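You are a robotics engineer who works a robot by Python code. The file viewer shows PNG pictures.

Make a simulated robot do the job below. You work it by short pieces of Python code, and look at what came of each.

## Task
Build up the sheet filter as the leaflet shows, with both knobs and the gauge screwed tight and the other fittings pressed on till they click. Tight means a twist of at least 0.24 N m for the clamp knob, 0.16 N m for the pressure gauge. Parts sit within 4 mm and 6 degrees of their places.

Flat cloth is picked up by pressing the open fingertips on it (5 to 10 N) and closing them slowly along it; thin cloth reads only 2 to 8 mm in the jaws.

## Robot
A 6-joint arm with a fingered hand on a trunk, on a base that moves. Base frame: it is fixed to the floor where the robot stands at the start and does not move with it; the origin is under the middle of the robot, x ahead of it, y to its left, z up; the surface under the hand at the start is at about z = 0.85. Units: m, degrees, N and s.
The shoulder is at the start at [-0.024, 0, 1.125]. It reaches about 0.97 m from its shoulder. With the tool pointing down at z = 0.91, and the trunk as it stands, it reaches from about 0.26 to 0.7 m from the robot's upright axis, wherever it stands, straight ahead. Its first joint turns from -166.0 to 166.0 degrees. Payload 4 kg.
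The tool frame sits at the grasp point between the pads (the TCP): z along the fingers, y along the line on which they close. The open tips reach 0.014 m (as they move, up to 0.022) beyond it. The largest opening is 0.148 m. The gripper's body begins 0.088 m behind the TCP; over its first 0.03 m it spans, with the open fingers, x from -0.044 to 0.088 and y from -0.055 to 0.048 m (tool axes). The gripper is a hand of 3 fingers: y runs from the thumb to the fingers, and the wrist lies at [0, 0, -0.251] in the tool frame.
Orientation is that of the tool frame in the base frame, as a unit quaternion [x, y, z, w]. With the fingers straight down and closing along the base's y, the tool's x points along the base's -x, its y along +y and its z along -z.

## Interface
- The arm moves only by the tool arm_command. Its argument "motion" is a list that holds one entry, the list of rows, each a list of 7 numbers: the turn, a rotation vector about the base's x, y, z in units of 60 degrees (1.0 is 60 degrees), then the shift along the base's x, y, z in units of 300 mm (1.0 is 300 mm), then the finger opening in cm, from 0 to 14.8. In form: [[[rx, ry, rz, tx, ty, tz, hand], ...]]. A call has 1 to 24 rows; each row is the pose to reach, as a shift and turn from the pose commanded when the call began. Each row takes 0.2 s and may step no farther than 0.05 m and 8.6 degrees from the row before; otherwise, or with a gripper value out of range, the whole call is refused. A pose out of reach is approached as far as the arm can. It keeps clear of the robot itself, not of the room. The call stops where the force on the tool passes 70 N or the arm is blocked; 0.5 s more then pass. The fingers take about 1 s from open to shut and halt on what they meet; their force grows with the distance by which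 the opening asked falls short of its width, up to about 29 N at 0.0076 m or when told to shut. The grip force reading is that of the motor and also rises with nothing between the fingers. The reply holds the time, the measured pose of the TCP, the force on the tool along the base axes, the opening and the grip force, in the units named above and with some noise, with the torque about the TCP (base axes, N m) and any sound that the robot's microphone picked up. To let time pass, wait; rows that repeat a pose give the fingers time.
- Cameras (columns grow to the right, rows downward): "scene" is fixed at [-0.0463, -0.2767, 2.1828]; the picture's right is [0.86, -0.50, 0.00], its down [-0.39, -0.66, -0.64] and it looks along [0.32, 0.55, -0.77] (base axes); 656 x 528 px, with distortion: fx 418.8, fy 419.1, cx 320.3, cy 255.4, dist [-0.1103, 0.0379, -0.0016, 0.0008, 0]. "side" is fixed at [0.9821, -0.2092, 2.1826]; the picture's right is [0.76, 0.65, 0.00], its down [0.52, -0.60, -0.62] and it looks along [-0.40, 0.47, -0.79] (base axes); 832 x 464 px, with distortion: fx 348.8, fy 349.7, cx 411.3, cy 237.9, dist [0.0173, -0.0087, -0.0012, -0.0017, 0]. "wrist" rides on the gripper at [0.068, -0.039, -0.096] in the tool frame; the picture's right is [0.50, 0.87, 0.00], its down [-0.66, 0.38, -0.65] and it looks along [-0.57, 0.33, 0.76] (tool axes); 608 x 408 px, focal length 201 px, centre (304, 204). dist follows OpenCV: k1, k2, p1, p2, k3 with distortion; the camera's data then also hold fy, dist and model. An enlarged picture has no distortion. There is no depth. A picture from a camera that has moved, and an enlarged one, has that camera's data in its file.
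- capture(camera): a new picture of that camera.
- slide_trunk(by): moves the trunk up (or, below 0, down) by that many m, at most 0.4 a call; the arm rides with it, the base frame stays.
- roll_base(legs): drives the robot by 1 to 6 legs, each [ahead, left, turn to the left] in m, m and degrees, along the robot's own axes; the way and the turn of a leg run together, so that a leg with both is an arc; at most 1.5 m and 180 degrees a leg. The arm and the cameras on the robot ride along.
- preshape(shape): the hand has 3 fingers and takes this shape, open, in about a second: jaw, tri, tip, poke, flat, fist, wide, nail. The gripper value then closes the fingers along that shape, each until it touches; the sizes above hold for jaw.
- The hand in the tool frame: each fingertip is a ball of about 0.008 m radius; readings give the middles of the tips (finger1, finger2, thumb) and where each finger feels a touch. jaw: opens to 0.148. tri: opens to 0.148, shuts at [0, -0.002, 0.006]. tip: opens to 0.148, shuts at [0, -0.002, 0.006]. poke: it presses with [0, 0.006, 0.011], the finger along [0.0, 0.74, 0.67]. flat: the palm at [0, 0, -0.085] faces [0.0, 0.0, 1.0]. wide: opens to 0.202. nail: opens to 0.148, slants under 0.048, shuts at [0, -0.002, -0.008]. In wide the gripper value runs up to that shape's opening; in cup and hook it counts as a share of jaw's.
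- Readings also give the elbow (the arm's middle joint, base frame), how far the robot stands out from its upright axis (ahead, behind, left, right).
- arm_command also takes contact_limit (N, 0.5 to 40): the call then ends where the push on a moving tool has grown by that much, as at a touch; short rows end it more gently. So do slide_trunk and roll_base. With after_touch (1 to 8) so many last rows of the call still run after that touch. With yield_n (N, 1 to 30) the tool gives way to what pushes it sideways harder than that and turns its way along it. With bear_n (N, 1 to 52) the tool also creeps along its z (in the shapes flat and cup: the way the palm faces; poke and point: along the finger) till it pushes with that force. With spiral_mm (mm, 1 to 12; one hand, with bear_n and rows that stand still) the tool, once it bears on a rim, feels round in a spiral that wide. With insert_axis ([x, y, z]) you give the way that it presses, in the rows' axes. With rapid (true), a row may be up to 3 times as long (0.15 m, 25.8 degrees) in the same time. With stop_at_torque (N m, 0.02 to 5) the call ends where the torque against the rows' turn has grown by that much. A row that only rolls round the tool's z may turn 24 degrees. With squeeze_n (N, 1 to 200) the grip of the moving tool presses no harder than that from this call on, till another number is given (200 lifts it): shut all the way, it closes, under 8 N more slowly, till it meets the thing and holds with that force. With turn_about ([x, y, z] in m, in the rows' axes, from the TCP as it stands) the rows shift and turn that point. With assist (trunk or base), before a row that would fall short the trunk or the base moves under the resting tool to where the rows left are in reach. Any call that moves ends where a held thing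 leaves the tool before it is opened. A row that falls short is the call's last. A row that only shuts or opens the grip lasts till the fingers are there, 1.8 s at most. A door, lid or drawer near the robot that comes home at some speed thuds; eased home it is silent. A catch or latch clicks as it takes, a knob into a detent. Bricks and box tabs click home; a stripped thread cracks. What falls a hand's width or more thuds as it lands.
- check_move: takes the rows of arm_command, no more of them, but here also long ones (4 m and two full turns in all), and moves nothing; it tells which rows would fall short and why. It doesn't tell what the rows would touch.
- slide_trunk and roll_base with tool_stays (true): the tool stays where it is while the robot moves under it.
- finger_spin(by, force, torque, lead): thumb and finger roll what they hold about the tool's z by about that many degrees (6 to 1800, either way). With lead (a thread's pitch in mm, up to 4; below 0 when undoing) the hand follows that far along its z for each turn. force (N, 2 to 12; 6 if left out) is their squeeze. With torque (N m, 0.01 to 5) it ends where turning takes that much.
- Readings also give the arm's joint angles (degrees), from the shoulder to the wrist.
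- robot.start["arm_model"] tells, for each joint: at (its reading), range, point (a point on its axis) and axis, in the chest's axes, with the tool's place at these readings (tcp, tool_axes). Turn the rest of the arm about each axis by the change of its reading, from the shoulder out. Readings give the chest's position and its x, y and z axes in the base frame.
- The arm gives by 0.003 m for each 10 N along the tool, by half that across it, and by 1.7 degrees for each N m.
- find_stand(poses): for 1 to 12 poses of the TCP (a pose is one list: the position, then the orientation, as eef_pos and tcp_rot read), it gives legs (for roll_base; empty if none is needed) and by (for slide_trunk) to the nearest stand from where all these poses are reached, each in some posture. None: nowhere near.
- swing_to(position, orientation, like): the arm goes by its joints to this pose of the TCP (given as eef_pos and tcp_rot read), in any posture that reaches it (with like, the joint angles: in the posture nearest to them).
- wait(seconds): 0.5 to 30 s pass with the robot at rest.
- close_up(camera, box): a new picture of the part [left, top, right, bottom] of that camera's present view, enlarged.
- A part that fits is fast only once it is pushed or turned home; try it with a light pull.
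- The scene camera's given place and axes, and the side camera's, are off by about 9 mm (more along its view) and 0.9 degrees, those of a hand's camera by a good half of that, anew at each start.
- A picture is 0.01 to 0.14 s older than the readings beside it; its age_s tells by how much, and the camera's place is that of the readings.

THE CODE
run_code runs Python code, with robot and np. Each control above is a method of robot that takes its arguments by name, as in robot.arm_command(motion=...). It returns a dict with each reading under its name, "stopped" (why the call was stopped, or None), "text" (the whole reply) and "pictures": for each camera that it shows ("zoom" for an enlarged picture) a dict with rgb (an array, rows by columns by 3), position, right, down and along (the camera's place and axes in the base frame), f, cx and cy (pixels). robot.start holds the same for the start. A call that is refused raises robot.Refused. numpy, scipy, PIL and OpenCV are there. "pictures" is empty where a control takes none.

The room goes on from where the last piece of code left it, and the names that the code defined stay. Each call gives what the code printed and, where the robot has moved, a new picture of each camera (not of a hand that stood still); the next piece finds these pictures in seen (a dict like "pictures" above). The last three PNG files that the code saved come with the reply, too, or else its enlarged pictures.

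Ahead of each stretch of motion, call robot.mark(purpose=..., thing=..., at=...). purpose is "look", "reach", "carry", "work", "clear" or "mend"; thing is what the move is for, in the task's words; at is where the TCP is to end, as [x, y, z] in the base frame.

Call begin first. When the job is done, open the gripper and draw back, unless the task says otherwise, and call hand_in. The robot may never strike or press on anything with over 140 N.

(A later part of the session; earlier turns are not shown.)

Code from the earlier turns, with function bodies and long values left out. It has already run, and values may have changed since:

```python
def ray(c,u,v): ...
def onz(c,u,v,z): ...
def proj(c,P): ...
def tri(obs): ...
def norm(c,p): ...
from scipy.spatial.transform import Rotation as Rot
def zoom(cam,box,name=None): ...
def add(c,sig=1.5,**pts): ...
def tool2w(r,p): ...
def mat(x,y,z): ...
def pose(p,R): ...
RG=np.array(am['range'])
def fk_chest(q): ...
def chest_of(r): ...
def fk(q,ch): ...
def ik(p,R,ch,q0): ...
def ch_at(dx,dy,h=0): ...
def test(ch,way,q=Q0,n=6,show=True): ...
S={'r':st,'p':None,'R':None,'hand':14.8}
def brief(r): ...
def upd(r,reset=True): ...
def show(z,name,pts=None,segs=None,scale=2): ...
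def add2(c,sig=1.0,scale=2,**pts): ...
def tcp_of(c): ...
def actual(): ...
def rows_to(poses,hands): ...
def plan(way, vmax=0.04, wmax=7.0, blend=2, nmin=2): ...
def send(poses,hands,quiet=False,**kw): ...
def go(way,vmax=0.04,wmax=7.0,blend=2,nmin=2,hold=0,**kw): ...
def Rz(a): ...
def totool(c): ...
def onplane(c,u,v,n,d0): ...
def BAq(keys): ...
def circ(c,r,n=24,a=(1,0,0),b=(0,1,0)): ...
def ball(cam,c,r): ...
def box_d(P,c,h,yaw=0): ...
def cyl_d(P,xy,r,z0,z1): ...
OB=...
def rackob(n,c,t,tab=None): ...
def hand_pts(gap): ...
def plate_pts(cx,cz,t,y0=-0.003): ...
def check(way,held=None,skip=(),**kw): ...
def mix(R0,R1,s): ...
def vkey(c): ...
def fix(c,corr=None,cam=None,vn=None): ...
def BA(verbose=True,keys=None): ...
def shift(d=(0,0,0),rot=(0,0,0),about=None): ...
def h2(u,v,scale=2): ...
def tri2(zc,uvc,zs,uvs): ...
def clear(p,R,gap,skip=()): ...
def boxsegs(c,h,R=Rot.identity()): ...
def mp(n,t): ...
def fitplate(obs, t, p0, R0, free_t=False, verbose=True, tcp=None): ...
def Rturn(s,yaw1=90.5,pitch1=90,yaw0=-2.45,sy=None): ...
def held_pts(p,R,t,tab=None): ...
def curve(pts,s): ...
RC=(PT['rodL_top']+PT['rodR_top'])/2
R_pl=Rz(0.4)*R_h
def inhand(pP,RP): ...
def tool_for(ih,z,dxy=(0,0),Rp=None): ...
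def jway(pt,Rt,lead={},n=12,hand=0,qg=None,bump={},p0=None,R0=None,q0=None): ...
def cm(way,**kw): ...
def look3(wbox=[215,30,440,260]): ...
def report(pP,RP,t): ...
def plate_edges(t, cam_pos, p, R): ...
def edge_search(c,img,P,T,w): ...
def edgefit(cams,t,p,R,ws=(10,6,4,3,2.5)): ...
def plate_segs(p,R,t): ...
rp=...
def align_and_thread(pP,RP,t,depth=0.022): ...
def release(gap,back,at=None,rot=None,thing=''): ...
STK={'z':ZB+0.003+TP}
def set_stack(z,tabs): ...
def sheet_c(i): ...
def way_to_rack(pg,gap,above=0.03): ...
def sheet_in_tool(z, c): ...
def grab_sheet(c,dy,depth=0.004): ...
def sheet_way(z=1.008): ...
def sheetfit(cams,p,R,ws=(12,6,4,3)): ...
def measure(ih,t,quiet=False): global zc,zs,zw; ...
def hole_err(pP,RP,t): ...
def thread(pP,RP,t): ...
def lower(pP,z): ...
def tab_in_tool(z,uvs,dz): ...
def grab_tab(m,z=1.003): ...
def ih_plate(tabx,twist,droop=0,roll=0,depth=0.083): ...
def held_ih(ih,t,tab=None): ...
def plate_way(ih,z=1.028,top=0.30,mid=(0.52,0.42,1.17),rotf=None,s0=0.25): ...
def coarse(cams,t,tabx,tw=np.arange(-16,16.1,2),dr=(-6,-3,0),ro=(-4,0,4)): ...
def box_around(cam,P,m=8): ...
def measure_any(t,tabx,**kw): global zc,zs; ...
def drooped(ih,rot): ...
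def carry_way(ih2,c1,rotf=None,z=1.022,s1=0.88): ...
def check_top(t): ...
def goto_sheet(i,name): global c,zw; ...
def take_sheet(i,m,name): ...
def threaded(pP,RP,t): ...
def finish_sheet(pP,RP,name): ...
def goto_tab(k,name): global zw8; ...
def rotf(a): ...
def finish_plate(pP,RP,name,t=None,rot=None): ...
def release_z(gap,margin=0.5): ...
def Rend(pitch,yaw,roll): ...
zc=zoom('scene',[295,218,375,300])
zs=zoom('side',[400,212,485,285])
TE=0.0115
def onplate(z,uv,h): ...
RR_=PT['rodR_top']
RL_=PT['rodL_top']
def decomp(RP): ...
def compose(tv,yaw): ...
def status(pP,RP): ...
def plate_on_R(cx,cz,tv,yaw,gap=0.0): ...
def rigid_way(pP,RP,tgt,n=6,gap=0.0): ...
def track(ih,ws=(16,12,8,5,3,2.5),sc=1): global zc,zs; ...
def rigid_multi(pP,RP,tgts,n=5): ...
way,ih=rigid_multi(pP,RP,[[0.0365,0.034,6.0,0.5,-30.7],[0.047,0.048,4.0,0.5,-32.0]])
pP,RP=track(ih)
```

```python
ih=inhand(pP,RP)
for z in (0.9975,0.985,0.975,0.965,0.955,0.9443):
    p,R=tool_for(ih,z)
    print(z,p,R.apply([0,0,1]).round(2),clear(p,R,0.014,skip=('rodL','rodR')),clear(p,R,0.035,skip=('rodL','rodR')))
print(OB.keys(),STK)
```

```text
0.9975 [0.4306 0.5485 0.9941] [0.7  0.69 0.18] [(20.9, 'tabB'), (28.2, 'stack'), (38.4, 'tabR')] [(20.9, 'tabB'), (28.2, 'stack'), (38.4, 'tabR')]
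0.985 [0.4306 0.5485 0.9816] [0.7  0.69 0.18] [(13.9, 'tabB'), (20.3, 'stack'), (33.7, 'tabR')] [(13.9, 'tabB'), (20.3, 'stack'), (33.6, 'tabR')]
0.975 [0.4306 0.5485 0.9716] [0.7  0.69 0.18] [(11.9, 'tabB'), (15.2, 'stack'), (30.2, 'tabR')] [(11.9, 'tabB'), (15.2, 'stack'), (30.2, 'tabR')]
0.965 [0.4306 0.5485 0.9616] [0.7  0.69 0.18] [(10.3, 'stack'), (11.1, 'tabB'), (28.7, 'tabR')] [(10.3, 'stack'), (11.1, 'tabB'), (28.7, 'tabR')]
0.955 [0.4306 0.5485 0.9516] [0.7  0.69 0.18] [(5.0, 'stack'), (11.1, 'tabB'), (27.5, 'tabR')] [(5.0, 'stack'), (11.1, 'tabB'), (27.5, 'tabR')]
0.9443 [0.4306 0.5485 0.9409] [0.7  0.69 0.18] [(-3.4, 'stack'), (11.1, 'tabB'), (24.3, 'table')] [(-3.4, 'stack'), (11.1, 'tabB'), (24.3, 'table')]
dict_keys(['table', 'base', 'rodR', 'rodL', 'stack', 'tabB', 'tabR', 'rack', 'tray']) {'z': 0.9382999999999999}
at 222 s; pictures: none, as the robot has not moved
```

```python
ch=chest_of(S['r']);q0=np.array(S['r']['joint angles']);print(ch,RG)
print([k for k in S['r'].keys()]);print(S['r'].get('trunk travel'))
for dx,dy,dz in [(0,0,0),(0,0,-0.1),(0,0,-0.15),(0,0,-0.2),(0,0,-0.3),(-0.1,0,0),(-0.15,0,0),(0,-0.1,0),(0,-0.15,0),(0,-0.2,0),(-0.1,-0.1,0)]:
    c=(ch[0]+[dx,dy,dz],ch[1]);q=q0.copy();out=[]
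    for p,R in [(S['p'],S['R']),tool_for(ih,0.9975,(-0.01,0),Rz(-16)*R_pl),tool_for(ih,0.9975,(0.015,0)),tool_for(ih,0.9975),tool_for(ih,0.955)]:
        q,e=ik(p,R,c,q);out.append((q.round(0).astype(int).tolist(),round(e,1)))
    print((dx,dy,dz),out[0],out[3],out[4])
```

```text
(array([0.0191, 0.1795, 1.1301]), array([[ 0.9912,  0.    ,  0.1324],
       [ 0.    ,  1.    ,  0.0001],
       [-0.1324, -0.0001,  0.9912]])) [[-164.  164.]
 [ -84.  118.]
 [   0.    0.]
 [   2.  147.]
 [-164.  164.]
 [-115.  115.]
 [-172.  172.]]
['stopped', 'text', 't', 'eef_pos', 'tcp_rot', 'wrist_force', 'mean force', 'torque', 'finger_gap', 'gripper_force', 'shape', 'fingertips', 'touch', 'joint angles', 'elbow', "joints allow a turn about the tool's z of", 'trunk travel left (down, up)', 'robot x, y, heading', 'stands out', 'chest position', 'chest axes', 'pictures']
None
(0, 0, 0) ([-66, 53, 0, 123, -127, 106, -40], np.float64(0.0)) ([-51, 53, 0, 137, -164, 115, -39], np.float64(30.9)) ([-50, 58, 0, 133, -164, 115, -39], np.float64(32.5))
(0, 0, -0.1) ([-68, 37, 0, 128, -127, 100, -49], np.float64(0.0)) ([-52, 33, 0, 144, -164, 103, -43], np.float64(29.6)) ([-52, 42, 0, 141, -164, 109, -41], np.float64(30.2))
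(0, 0, -0.15) ([-69, 29, 0, 130, -127, 96, -54], np.float64(0.0)) ([-53, 23, 0, 145, -164, 94, -46], np.float64(28.6)) ([-52, 32, 0, 144, -164, 102, -43], np.float64(29.5))
(0, 0, -0.2) ([-70, 22, 0, 129, -126, 92, -61], np.float64(0.0)) ([-53, 12, 0, 145, -164, 84, -49], np.float64(26.9)) ([-53, 21, 0, 145, -164, 92, -46], np.float64(28.4))
(0, 0, -0.3) ([-72, 9, 0, 125, -124, 83, -75], np.float64(0.0)) ([-54, -5, 0, 141, -164, 62, -54], np.float64(21.0)) ([-54, 2, 0, 143, -164, 71, -52], np.float64(23.9))
(-0.1, 0, 0) ([-54, 53, 0, 114, -140, 99, -45], np.float64(0.0)) ([-44, 51, 0, 124, -164, 102, -41], np.float64(53.1)) ([-44, 58, 0, 120, -164, 105, -40], np.float64(53.8))
(-0.15, 0, 0) ([-49, 54, 0, 109, -145, 94, -47], np.float64(0.0)) ([-41, 51, 0, 117, -164, 95, -42], np.float64(62.1)) ([-41, 58, 0, 114, -164, 98, -41], np.float64(62.9))
(0, -0.1, 0) ([-71, 58, 0, 105, -124, 98, -52], np.float64(0.0)) ([-57, 53, 0, 124, -164, 103, -44], np.float64(16.3)) ([-56, 60, 0, 120, -164, 106, -43], np.float64(17.2))
(0, -0.15, 0) ([-73, 61, 0, 94, -124, 95, -58], np.float64(0.0)) ([-59, 54, 0, 117, -164, 97, -46], np.float64(10.0)) ([-58, 61, 0, 113, -164, 100, -46], np.float64(11.0))
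(0, -0.2, 0) ([-74, 65, 0, 82, -123, 91, -65], np.float64(0.0)) ([-61, 56, 0, 109, -164, 91, -49], np.float64(4.3)) ([-61, 63, 0, 105, -164, 94, -48], np.float64(5.4))
(-0.1, -0.1, 0) ([-61, 59, 0, 97, -134, 91, -55], np.float64(0.0)) ([-50, 54, 0, 112, -164, 92, -45], np.float64(36.8)) ([-50, 60, 0, 108, -164, 94, -45], np.float64(37.7))
at 222 s; pictures: none, as the robot has not moved
```

```python
way,ih=rigid_multi(pP,RP,[[0.055,0.046,2.0,0.3,-29.0],[0.055,0.046,-0.7,0.0,-29.0]])
check(way)
if cm(way,wmax=2,vmax=0.005,blend=0):
    robot.mark(purpose='mend',thing='end plate',at=[float(a) for a in way[-1][0]])
    r=go(way,wmax=2,vmax=0.005,blend=0,hold=2)
    pP,RP=track(ih)
```

```text
rows 2 ikerr 0.0 qend [ -65.   54.    0.  124. -132.  107.  -43.] max dq [1. 1. 0. 0. 2. 0. 2.] min|q6| 106.0
   [(('hand', 'tabR'), np.float64(11.2), 1), (('hand', 'stack'), np.float64(32.0), 1), (('hand', 'tabB'), np.float64(65.0), 1), (('hand', 'base'), np.float64(70.6), 1), (('hand', 'rodL'), np.float64(73.8), 1), (('hand', 'table'), np.float64(77.5), 1)]
every row is in reach
t: 223.9 | eef_pos: [0.4222, 0.5843, 0.9926] | tcp_rot: [0.609, -0.189, 0.648, -0.416] | wrist_force: [0.5, -0.5, -1.6] | mean force: [-0.41, -0.82, -2.28] | torque: [-0.06, 0.04, -0.11] | finger_gap: 0.0142 | gripper_force: 29.1 | fingertips: [[-0.0088, 0.0066, -0.0019], [-0.0155, 0.0012, 0.0034], [-0.0011, -0.0147, 0.0054]] | touch: [-, -, [-0.0026, -0.0122, 0.004]] | joint angles: [-65.2, 54.7, 0.0, 123.7, -131.2, 107.0, -43.5] | joints allow a turn about the tool's z of: [210.0, -120.0] | robot x, y, heading: [0.071, 0.1769, 0.1]
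  actual [0.4217 0.5834 0.9927] err mm [-0.4 -0.8 -0.8] deg [-0.1 -0.4 -0.2] stopped: None
edgefit n 387 inl 0.95 centre [0.4895 0.5534 0.9977]
tilt [ 0.  -0.9] yaw -30.5 | R [51.   6.3 47.6] L [-72.7   6.4 -25.2] | in hand [32.7 35.4 56.4] [-24.3  40.4  33.7]
  tips [[5.5, 13.9, -75.7], [-4.3, 13.2, -78.2], [-2.6, -8.3, -78.6]]
at 224 s; pictures: scene, wrist, side, b.png, c.png
```

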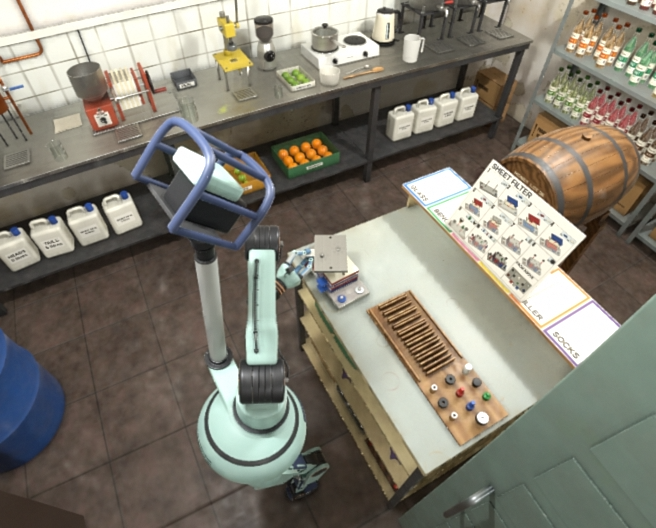

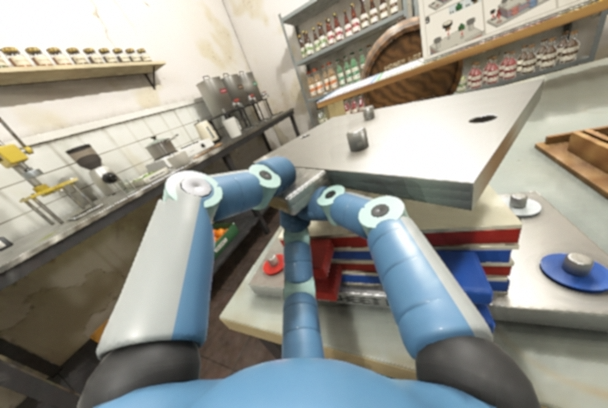

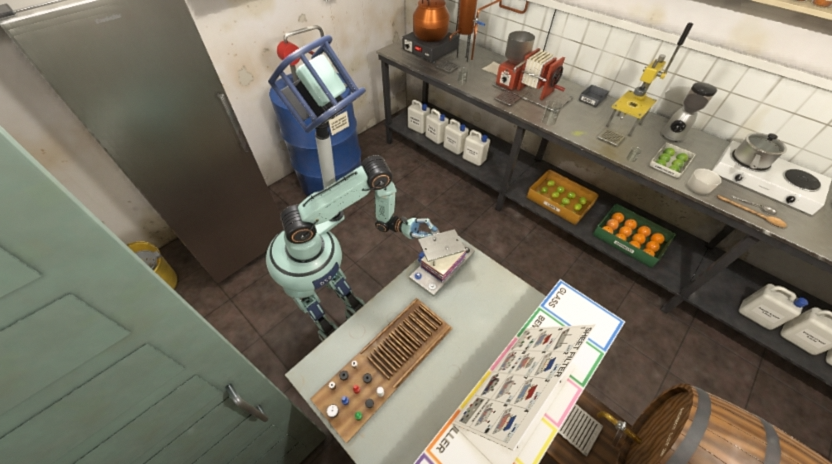

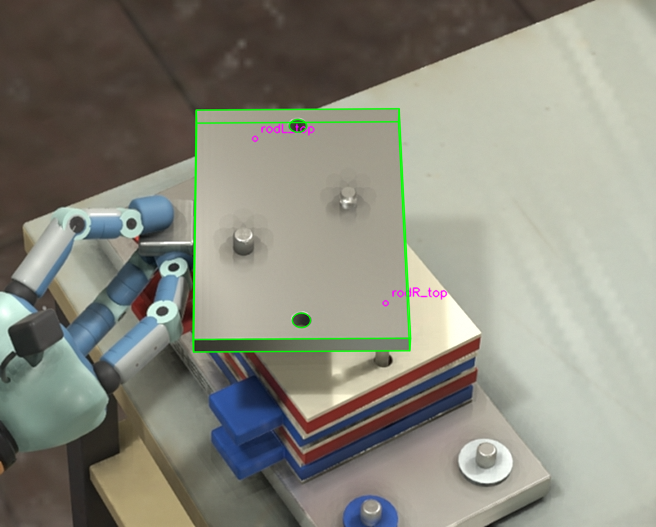

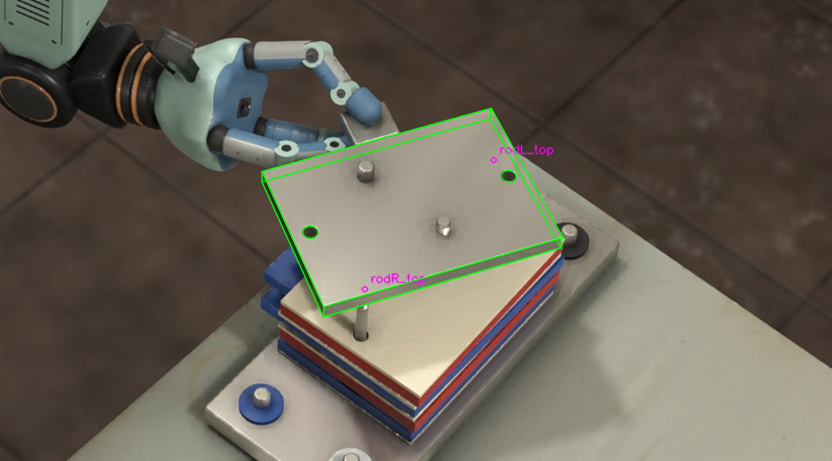

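```python
zw=zoom('wrist',[220,130,400,270]);zc2=zoom('scene',[290,238,335,283]);zs2=zoom('side',[402,208,452,248])
def tipsW(): return [S['p']+S['R'].apply(t) for t in S['r']['fingertips']]
pts={n:p for n,p in zip(['f1','f2','th'],tipsW())}
def tabsegs(pP,RP): return boxsegs(pP+RP.apply([0,0,-0.076]),[0.016,TE/2,0.016],RP)
show(zw,'a.png',pts,tabsegs(pP,RP),1);show(zc2,'b.png',pts,tabsegs(pP,RP),1);show(zs2,'c.png',pts,tabsegs(pP,RP),1)
print(S['r']['text'])
```

```text
t: 223.9
eef_pos: [0.4222, 0.5843, 0.9926]
tcp_rot: [0.609, -0.189, 0.648, -0.416]
wrist_force: [0.5, -0.5, -1.6]
mean force: [-0.41, -0.82, -2.28]
torque: [-0.06, 0.04, -0.11]
finger_gap: 0.0142
gripper_force: 29.1
shape: jaw
fingertips: [[-0.0088, 0.0066, -0.0019], [-0.0155, 0.0012, 0.0034], [-0.0011, -0.0147, 0.0054]]
touch: [-, -, [-0.0026, -0.0122, 0.004]]
joint angles: [-65.2, 54.7, 0.0, 123.7, -131.2, 107.0, -43.5]
elbow: [0.2115, 0.4732, 1.2932]
joints allow a turn about the tool's z of: [210.0, -120.0]
trunk travel left (down, up): [-0.275, 0.042]
robot x, y, heading: [0.071, 0.1769, 0.1]
stands out: [0.364, 0.278, 0.441, 0.26]
chest position: [0.019, 0.1795, 1.1301]
chest axes: [[0.9912, -0.0001, -0.1323], [0.0001, 1.0, 0.0], [0.1323, 0.0, 0.9912]]
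at 224 s; pictures: a.png, b.png, c.png
```

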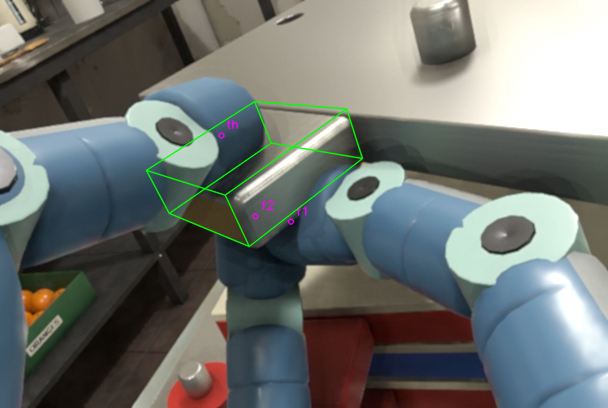

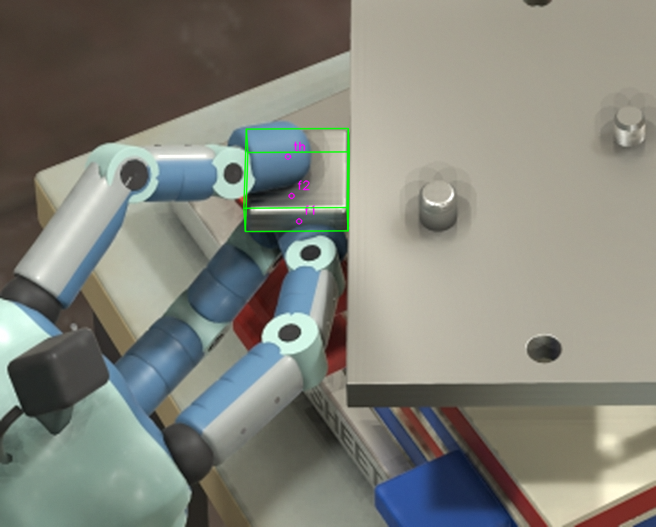

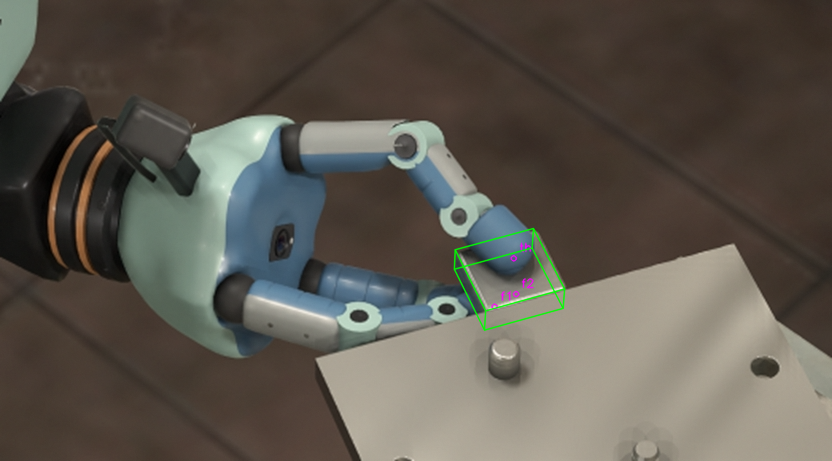

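```python
TP=np.array([0,0,0.006])
c0=RP.inv().apply(S['p']+S['R'].apply(TP)-pP);print(c0*1e3)
Rt=RP
ct=np.array([0,0.0,-0.077])
def reway(s0,s1,n=6):
    out=[]
    for s in np.linspace(s0,s1,n+1)[1:]:
        R=mix(RA,Rt,s);c=cA+(ct-cA)*s
        out.append((pA+RPA.apply(c)-R.apply(TP),R,0))
    return out
RA=S['R'];cA=c0;pA=pP.copy();RPA=RP
way=reway(0,1,10)
ch=chest_of(S['r']);q=np.array(S['r']['joint angles'])
for p,R,_ in way:
    q,e=ik(p,R,ch,q);print(p,R.apply([0,0,1]).round(2),q.round(0),round(e,1),clear(p,R,1.4))
cm(way,wmax=4,vmax=0.01,blend=0)
for z in (0.9975,0.975,0.965,0.96,0.955,0.95):
    for pit in (0,-8,8):
        R=Rot.from_euler('y',pit,degrees=True)*R_pl;p=np.array([RC[0]-0.077,RC[1],z])-R.apply(TP)
        print(z,pit,clear(p,R,1.0)[:2],clear(p,R,2.7)[:2])
```

```text
[  2.9213   2.0887 -69.6447]
[0.4215 0.5853 0.9937] [0.96 0.19 0.19] [ -67.   55.    0.  121. -125.  106.  -41.] 0.0 [(10.4, 'tabR'), (29.7, 'stack'), (64.2, 'tabB')]
[0.421  0.5864 0.9939] [0.98 0.1  0.19] [ -68.   56.    0.  117. -120.  106.  -38.] 0.0 [(11.5, 'tabR'), (30.4, 'stack'), (62.3, 'tabB')]
[0.4205 0.5875 0.9941] [0.98 0.02 0.19] [ -70.   57.    0.  114. -114.  105.  -36.] 0.0 [(12.2, 'tabR'), (31.1, 'stack'), (61.3, 'tabB')]
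[0.42   0.5886 0.9943] [ 0.98 -0.06  0.18] [ -71.   57.    0.  110. -109.  104.  -35.] 0.0 [(13.1, 'tabR'), (31.8, 'stack'), (61.2, 'tabB')]
[0.4195 0.5897 0.9946] [ 0.98 -0.14  0.17] [ -72.   58.    0.  106. -104.  104.  -34.] 0.0 [(14.3, 'tabR'), (32.5, 'stack'), (61.8, 'tabB')]
[0.4191 0.5908 0.9949] [ 0.96 -0.22  0.15] [ -72.   58.    0.  102. -100.  103.  -33.] 0.0 [(16.4, 'tabR'), (33.4, 'stack'), (63.2, 'tabB')]
[0.4187 0.5919 0.9953] [ 0.95 -0.3   0.12] [-73.  59.   0.  98. -95. 103. -32.] 0.0 [(19.8, 'tabR'), (34.4, 'stack'), (65.2, 'tabB')]
[0.4183 0.5929 0.9957] [ 0.93 -0.37  0.09] [-73.  59.   0.  94. -91. 103. -31.] 0.0 [(24.0, 'tabR'), (35.4, 'stack'), (67.5, 'tabB')]
[0.418  0.594  0.9961] [ 0.9  -0.44  0.05] [-73.  60.   0.  90. -87. 103. -30.] 0.0 [(28.8, 'tabR'), (36.5, 'stack'), (67.5, 'rodL')]
[0.4177 0.595  0.9966] [ 0.87 -0.5   0.01] [-73.  60.   0.  86. -83. 103. -29.] 0.0 [(33.2, 'tabR'), (37.9, 'stack'), (66.8, 'rodL')]
every row is in reach
0.9975 0 [(35.2, 'tabR'), (45.6, 'stack')] [(33.6, 'tabR'), (42.8, 'stack')]
0.9975 -8 [(29.5, 'tabR'), (42.7, 'stack')] [(28.4, 'tabR'), (40.5, 'stack')]
0.9975 8 [(39.8, 'tabR'), (47.4, 'stack')] [(37.7, 'tabR'), (43.9, 'stack')]
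0.975 0 [(14.3, 'tabR'), (26.7, 'stack')] [(12.2, 'tabR'), (23.0, 'stack')]
0.975 -8 [(10.3, 'tabR'), (23.4, 'tabB')] [(8.1, 'tabR'), (21.8, 'tabB')]
0.975 8 [(18.4, 'tabR'), (27.2, 'stack')] [(15.5, 'tabR'), (23.9, 'stack')]
0.965 0 [(5.6, 'tabR'), (18.4, 'stack')] [(2.8, 'tabR'), (15.3, 'stack')]
0.965 -8 [(1.5, 'tabR'), (14.5, 'tabB')] [(-0.5, 'tabR'), (13.0, 'tabB')]
0.965 8 [(9.4, 'tabR'), (19.0, 'stack')] [(5.8, 'tabR'), (16.5, 'stack')]
0.96 0 [(2.0, 'tabR'), (14.6, 'tabB')] [(-2.0, 'tabR'), (12.2, 'stack')]
0.96 -8 [(-1.9, 'tabR'), (10.4, 'tabB')] [(-4.4, 'tabR'), (8.5, 'tabB')]
0.96 8 [(5.0, 'tabR'), (15.5, 'stack')] [(1.2, 'tabR'), (13.5, 'stack')]
0.955 0 [(-1.0, 'tabR'), (10.0, 'tabB')] [(-6.0, 'tabR'), (8.0, 'tabB')]
0.955 -8 [(-3.1, 'tabR'), (6.2, 'tabB')] [(-7.7, 'tabR'), (3.8, 'tabB')]
0.955 8 [(1.1, 'tabR'), (12.6, 'stack')] [(-2.8, 'tabR'), (11.0, 'tabB')]
0.95 0 [(-2.5, 'tabR'), (5.7, 'tabB')] [(-6.6, 'tabR'), (3.2, 'tabB')]
0.95 -8 [(-3.1, 'tabR'), (1.7, 'tabB')] [(-7.7, 'tabR'), (-0.5, 'tabB')]
0.95 8 [(-1.5, 'tabR'), (9.7, 'tabB')] [(-4.6, 'tabR'), (6.1, 'tabB')]
at 224 s; pictures: scene, wrist, side
```

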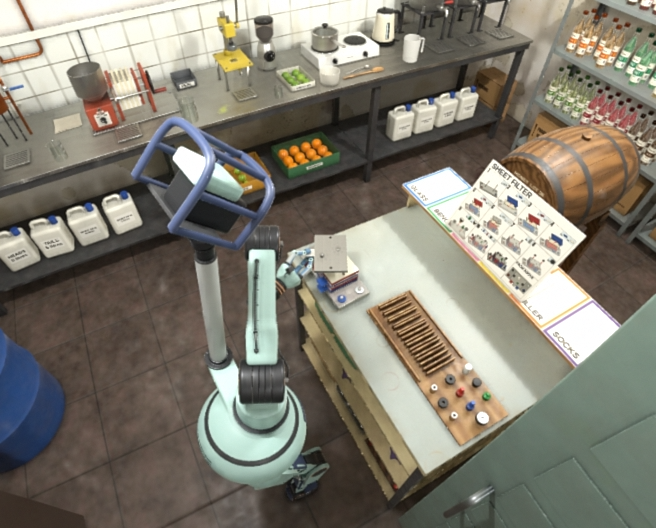

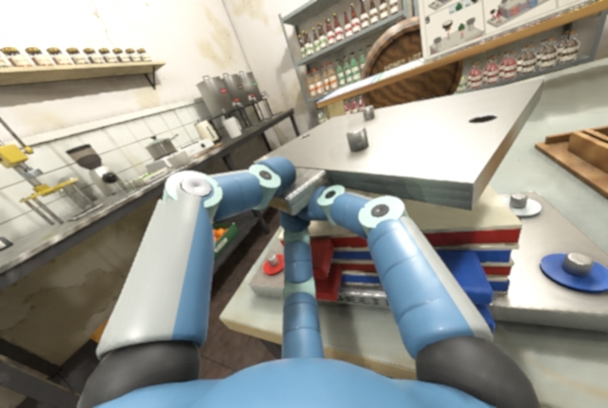

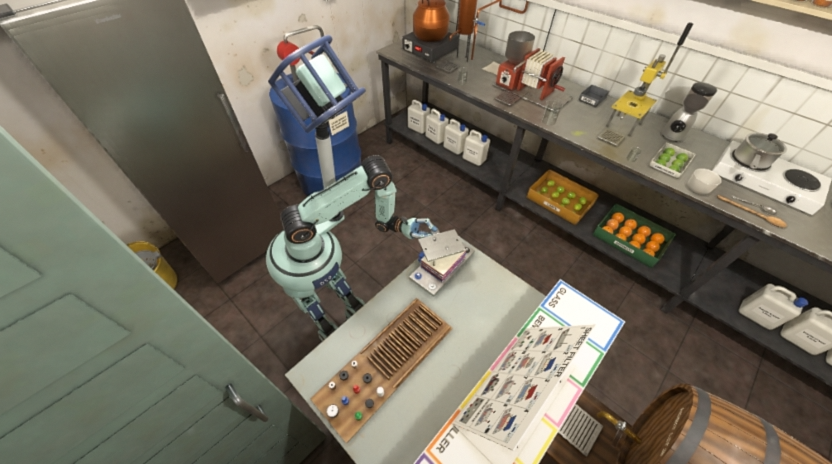

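```python
def track2(pP,RP,ws=(16,12,8,5,3,2.5),sc=1):
    global zc,zs
    zc=zoom('scene',[295,218,375,300]);zs=zoom('side',[400,212,485,285])
    pP,RP=edgefit([zc,zs],TE,pP,RP,ws);status(pP,RP)
    print('  pinch in plate',(RP.inv().apply(S['p']+S['R'].apply(TP)-pP)*1e3).round(1))
    sg=plate_segs(pP,RP,TE);show(zc,'b.png',rp,sg,sc);show(zs,'c.png',rp,sg,sc)
    return pP,RP
way=[(S['p'].copy(),S['R'],0)]*1+reway(0,0.4,6)
robot.mark(purpose='mend',thing='end plate',at=[float(a) for a in reway(0,1,1)[-1][0]])
poses,hs=plan(way[1:],wmax=3.5,vmax=0.01,blend=0)
poses=[(S['p'].copy(),S['R'])]*2+poses+[poses[-1]]*2;hs=[0]*len(poses)
r=send(poses,hs,squeeze_n=6)
pP,RP=track2(pP,RP)
```

```text
t: 226.6 | eef_pos: [0.4195, 0.5899, 0.994] | tcp_rot: [0.522, -0.369, 0.652, -0.407] | wrist_force: [-0.9, 0.0, -2.5] | mean force: [-0.49, 0.25, -2.04] | torque: [0.04, 0.02, 0.04] | finger_gap: 0.013 | gripper_force: 5.6 | fingertips: [[-0.0026, 0.0072, 0.0017], [-0.0119, 0.0045, 0.0045], [0.0007, -0.017, 0.0057]] | touch: [-, -, [-0.0022, -0.0128, 0.0047]] | joint angles: [-71.0, 57.4, 0.0, 109.7, -109.0, 104.2, -35.0] | joints allow a turn about the tool's z of: [200.0, -130.0] | robot x, y, heading: [0.071, 0.1769, 0.1]
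  actual [0.4189 0.5883 0.995 ] err mm [-1.1 -0.2  0.6] deg [ 0.17 -0.06  0.16] stopped: None
edgefit n 406 inl 0.94 centre [0.4903 0.554  0.9984]
tilt [-0.   1.7] yaw -31.4 | R [51.   6.3 48.3] L [-71.5   6.4 -26.4] | in hand [24.3 20.2 71.9] [-17.2  24.6  19.3]
  tips [[5.3, 13.3, -74.9], [-4.6, 13.8, -76.7], [0.2, -10.6, -78.8]]
  pinch in plate [  3.8   4.9 -72.8]
at 227 s; pictures: scene, wrist, side, b.png, c.png
```

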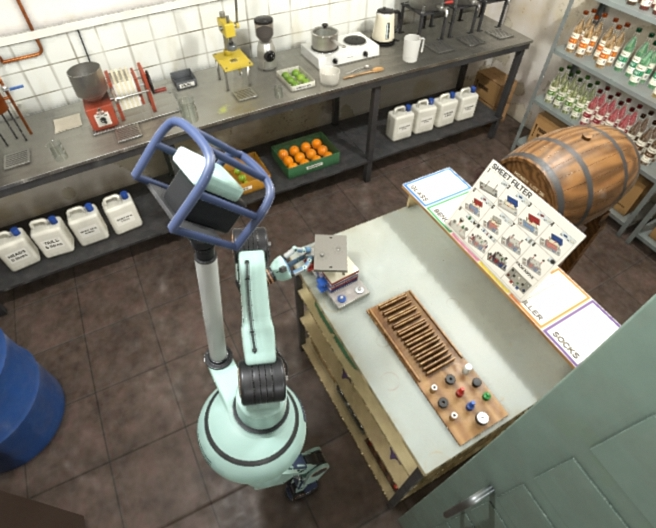

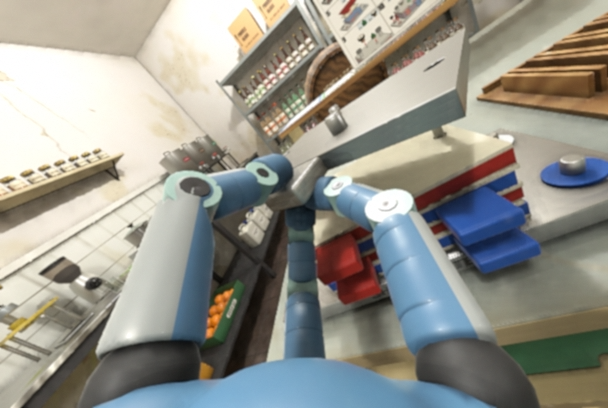

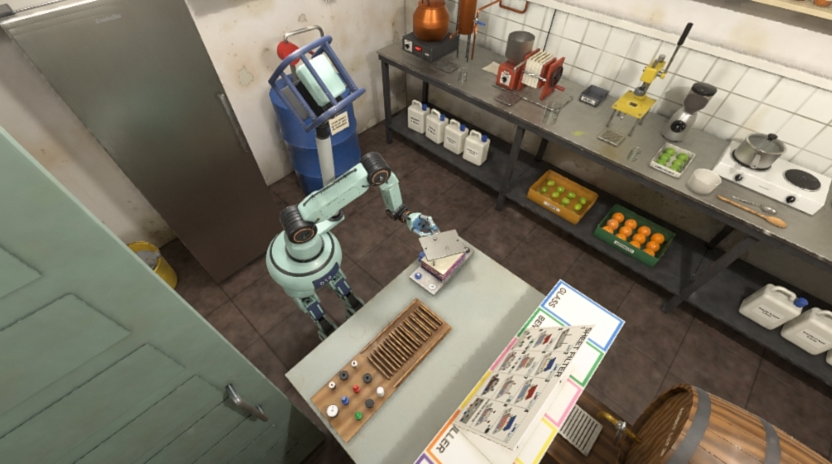

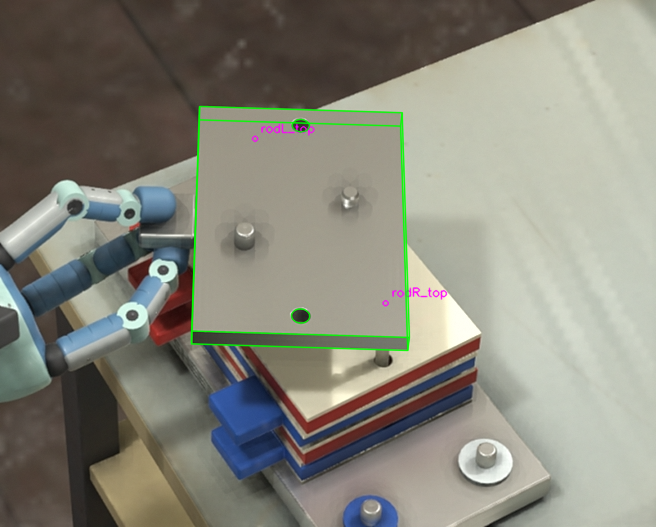

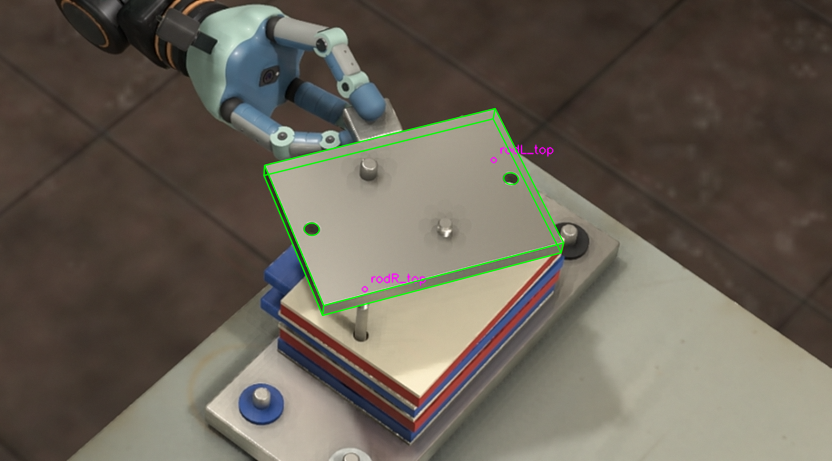

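```python
RA=S['R'];RPA=compose([0,0],decomp(RP)[1]);Rt=RPA;pA=pP.copy();pA[2]=0.9978
cA=RPA.inv().apply(S['p']+S['R'].apply(TP)-pA);ct=np.array([0.0,0.004,-0.076]);print(cA)
way=reway(0,1,8)
check(way)
robot.mark(purpose='mend',thing='end plate',at=[float(a) for a in way[-1][0]])
r=go(way,wmax=4,vmax=0.01,blend=0,hold=2)
pP,RP=track2(pP,RP)
```

```text
[ 0.0038  0.0024 -0.0729]
rows 7 ikerr 0.0 qend [-72.  60.   0.  85. -82. 103. -31.] max dq [1. 1. 0. 5. 5. 0. 1.] min|q6| 103.0
   [(('hand', 'tabR'), np.float64(14.7), 0), (('hand', 'stack'), np.float64(34.9), 0), (('hand', 'tabB'), np.float64(61.6), 0), (('hand', 'rodL'), np.float64(67.5), 6), (('hand', 'base'), np.float64(76.0), 0), (('hand', 'table'), np.float64(85.2), 0)]
t: 229.3 | eef_pos: [0.42, 0.5973, 0.9943] | tcp_rot: [-0.349, 0.616, -0.615, 0.347] | wrist_force: [0.7, 0.7, -1.3] | mean force: [0.15, 0.57, -1.81] | torque: [-0.05, 0.01, 0.02] | finger_gap: 0.0136 | gripper_force: 6.1 | fingertips: [[0.0033, 0.0065, 0.0051], [-0.0104, 0.0074, 0.004], [0.0007, -0.017, 0.0057]] | touch: [[0.0005, 0.0031, 0.0046], [-0.008, 0.0025, 0.0058], [0.0001, -0.012, 0.0052]] | joint angles: [-72.6, 60.4, 0.0, 84.6, -82.3, 103.1, -31.0] | joints allow a turn about the tool's z of: [200.0, -140.0] | robot x, y, heading: [0.071, 0.1769, 0.1]
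  actual [0.4193 0.5973 0.9931] err mm [-0.7  1.1 -0.7] deg [-0.06  0.06 -0.07] stopped: None
edgefit n 407 inl 0.94 centre [0.4912 0.554  0.9985]
tilt [0. 2.] yaw -32.0 | R [50.9  6.4 48.2] L [-70.8   6.5 -27.9] | in hand [-0.4 -4.7 82.7] [-1.7  0.6 -1. ]
  tips [[4.3, 13.5, -77.2], [-9.4, 14.2, -78.4], [2.1, -10.0, -77.3]]
  pinch in plate [  1.1   6.9 -76.5]
at 229 s; pictures: scene, wrist, side, b.png, c.png
```

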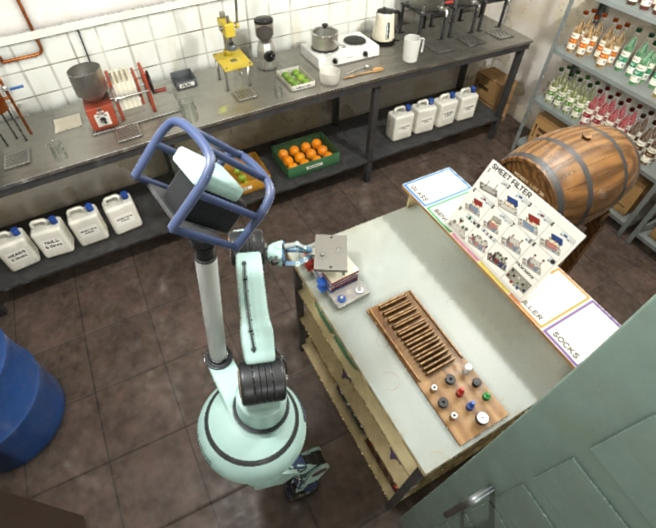

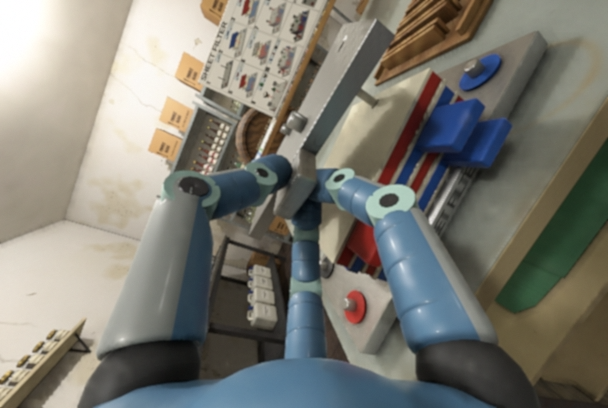

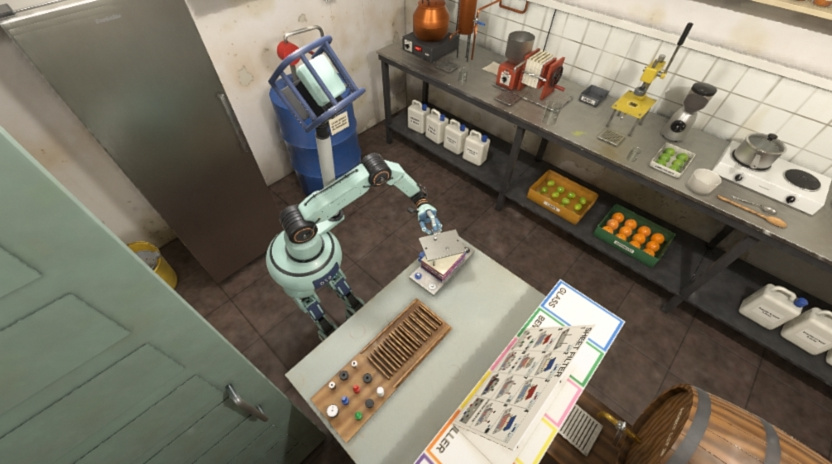

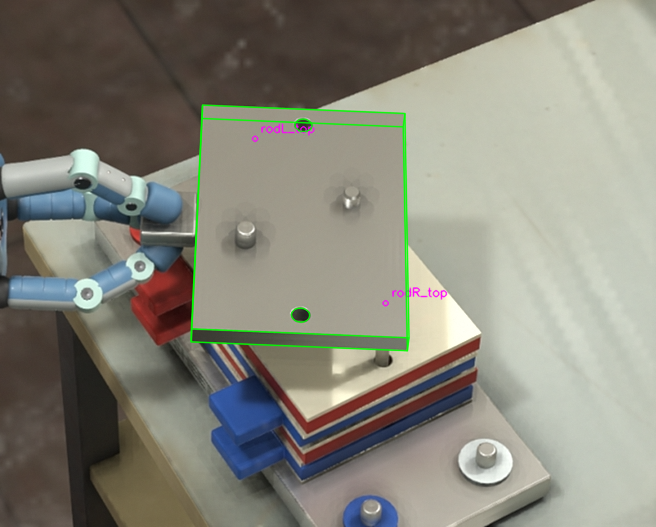

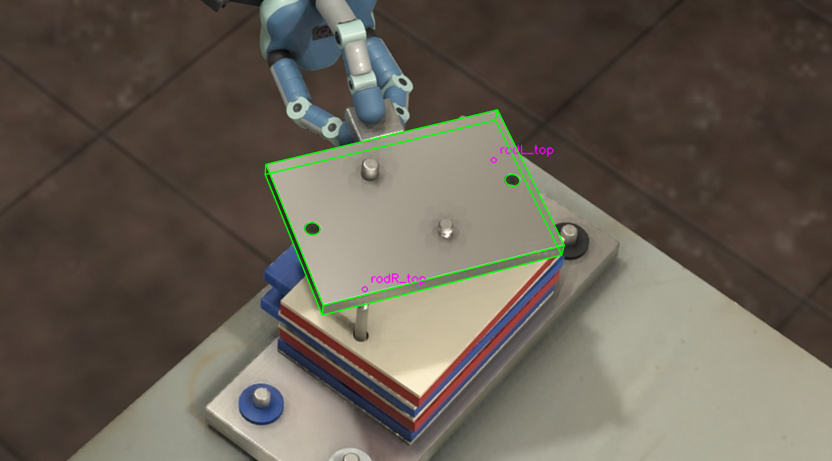

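```python
def on_L(lx,lz,yaw,ty=0.0,tx=0.0,off=0.0064):
    R=compose([tx,ty],yaw);return RL_-R.apply([lx,off,lz]),R
def L_way(pP,RP,tgts,n=6,roll=0.0):
    ih=inhand(pP,RP);tv0,y0=decomp(RP);c0=RP.inv().apply(RL_-pP)
    a=np.array([c0[0],c0[2],y0,tv0[1],0.0]);way=[]
    for t in tgts:
        b=np.array(t,float)
        for s in np.linspace(0,1,n+1)[1:]:
            v=a+(b-a)*s;p,R=on_L(*v[:4],tx=tv0[0],off=c0[1]);Rt=R*ih[1].inv();pt=p-Rt.apply(ih[0])
            pv=pt+Rt.apply(TP);Rt=Rot.from_euler('x',v[4],degrees=True)*Rt
            way.append((pv-Rt.apply(TP),Rt,0))
        a=b
    return way,ih
way,ih=L_way(pP,RP,[[-0.0708,-0.028,-30,1.6,-1.0],[-0.0708,-0.029,-17,0.5,-1.0]])
check(way)
if cm(way,wmax=2.5,vmax=0.008,blend=0):
    robot.mark(purpose='mend',thing='end plate',at=[float(a) for a in way[-1][0]])
    poses,hs=plan(way,wmax=2.5,vmax=0.008,blend=0)
    poses=[(S['p'].copy(),S['R'])]*1+poses+[poses[-1]]*2
    r=send(poses,[0]*len(poses),squeeze_n=200)
    pP,RP=track2(S['p']+S['R'].apply(ih[0]),S['R']*ih[1])
```

```text
rows 4 ikerr 0.0 qend [-71.  55.   0. 103. -96.  97. -20.] max dq [1. 2. 0. 7. 5. 2. 4.] min|q6| 97.0
   [(('hand', 'tabR'), np.float64(20.7), 3), (('hand', 'stack'), np.float64(32.1), 3), (('hand', 'tabB'), np.float64(47.7), 3), (('hand', 'rodL'), np.float64(66.5), 3), (('hand', 'base'), np.float64(84.7), 3), (('hand', 'rodR'), np.float64(94.7), 3)]
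every row is in reach
t: 231.6 | eef_pos: [0.4331, 0.5761, 0.9918] | tcp_rot: [0.419, -0.56, 0.573, -0.428] | wrist_force: [-1.8, -0.2, -0.7] | mean force: [-1.22, 0.07, -1.66] | torque: [-0.08, 0.1, -0.05] | finger_gap: 0.0146 | gripper_force: 29.0 | fingertips: [[0.0009, 0.0058, 0.0037], [-0.0083, 0.006, 0.0028], [-0.0001, -0.0155, 0.0056]] | touch: [-, -, [-0.0002, -0.0112, 0.0044]] | joint angles: [-71.2, 54.6, 0.0, 102.9, -95.4, 97.1, -20.6] | joints allow a turn about the tool's z of: [190.0, -150.0] | robot x, y, heading: [0.071, 0.1769, 0.1]
  actual [0.4313 0.5751 0.9933] err mm [-1.1 -0.1  1.8] deg [ 0.04  0.13 -0.4 ] stopped: None
edgefit n 410 inl 0.94 centre [0.5078 0.5477 0.9981]
tilt [0.  0.7] yaw -21.7 | R [59.   6.4 20.3] L [-74.4   6.6 -32.7] | in hand [ 5.7 -4.5 80.3] [-2.2  5.3 -0.2]
  tips [[2.2, 13.2, -76.2], [-6.8, 13.4, -78.0], [1.2, -8.2, -75.2]]
  pinch in plate [  1.2   7.3 -74.3]
at 232 s; pictures: scene, wrist, side, b.png, c.png
```

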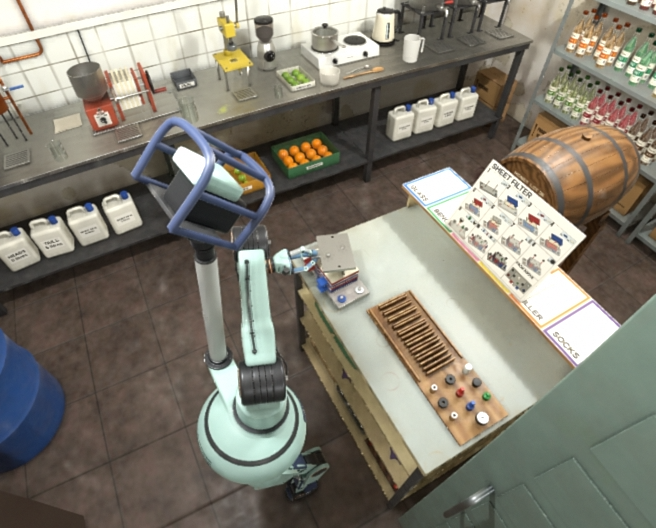

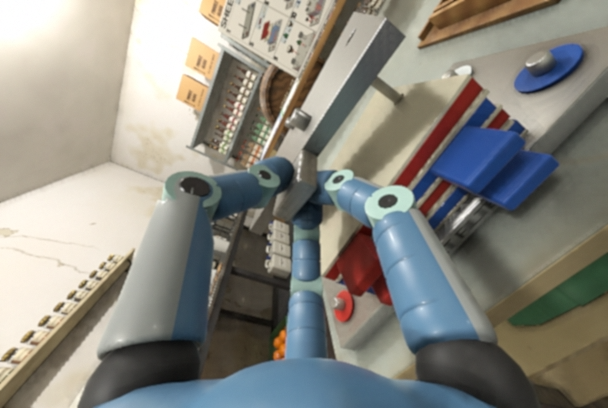

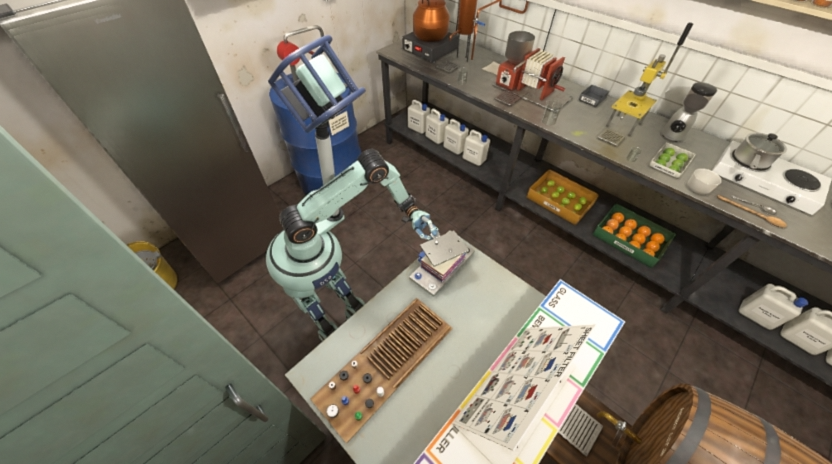

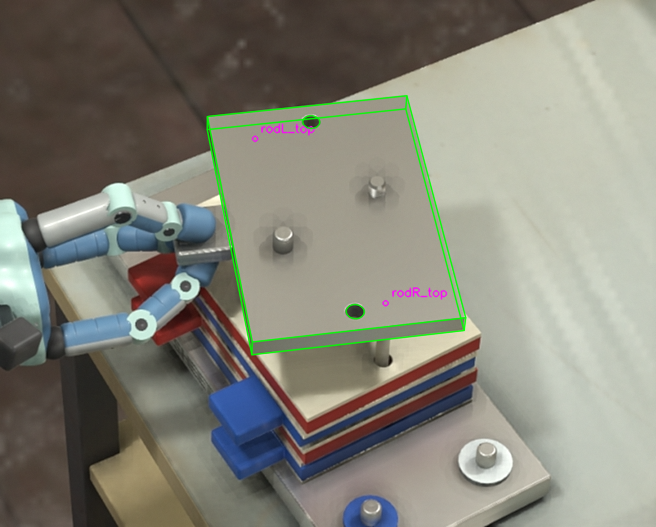

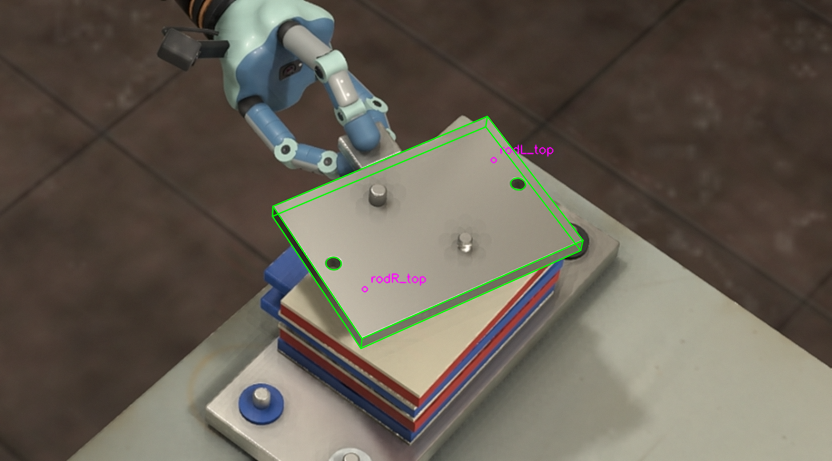

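```python
way,ih=L_way(pP,RP,[[-0.0742,-0.032,-11,0.5,0],[-0.0735,-0.027,-2,0.5,0]])
check(way)
if cm(way,wmax=2.5,vmax=0.008,blend=0):
    robot.mark(purpose='mend',thing='end plate',at=[float(a) for a in way[-1][0]])
    r=go(way,wmax=2.5,vmax=0.008,blend=0,hold=2)
    pP,RP=track2(S['p']+S['R'].apply(ih[0]),S['R']*ih[1])
```

```text
rows 5 ikerr 0.0 qend [ -65.   49.    0.  122. -120.   95.   -8.] max dq [2. 2. 0. 6. 7. 1. 4.] min|q6| 95.0
   [(('hand', 'tabR'), np.float64(20.1), 3), (('hand', 'stack'), np.float64(27.4), 4), (('hand', 'tabB'), np.float64(35.2), 4), (('hand', 'rodR'), np.float64(65.7), 4), (('hand', 'rodL'), np.float64(66.5), 1), (('hand', 'base'), np.float64(82.6), 4)]
every row is in reach
t: 234.1 | eef_pos: [0.4477, 0.5557, 0.9929] | tcp_rot: [-0.509, 0.478, -0.491, 0.521] | wrist_force: [-1.9, 0.1, 1.4] | mean force: [-2.36, -0.02, 1.09] | torque: [-0.1, 0.01, -0.05] | finger_gap: 0.0146 | gripper_force: 29.5 | fingertips: [[0.0009, 0.0058, 0.0037], [-0.0083, 0.006, 0.0028], [-0.0001, -0.0155, 0.0056]] | touch: [-, -, [0.0004, -0.0108, 0.0057]] | joint angles: [-65.4, 49.0, 0.0, 122.1, -119.0, 94.7, -8.4] | joints allow a turn about the tool's z of: [180.0, -160.0] | robot x, y, heading: [0.071, 0.1769, 0.1]
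  actual [0.4474 0.5555 0.9911] err mm [-1.5  0.3  0. ] deg [-0.4   0.29 -0.22] stopped: None
edgefit n 410 inl 0.95 centre [0.5273 0.5457 0.998 ]
tilt [-0.   0.9] yaw -9.4 | R [ 62.9   6.8 -12.2] L [-78.7   6.9 -35.6] | in hand [14.6 -4.7 77.7] [-2.6 12.7 -0.4]
  tips [[2.8, 13.8, -74.7], [-6.0, 14.1, -77.6], [1.6, -7.5, -74.0]]
  pinch in plate [  1.4   7.9 -72.9]
at 234 s; pictures: scene, wrist, side, b.png, c.png
```

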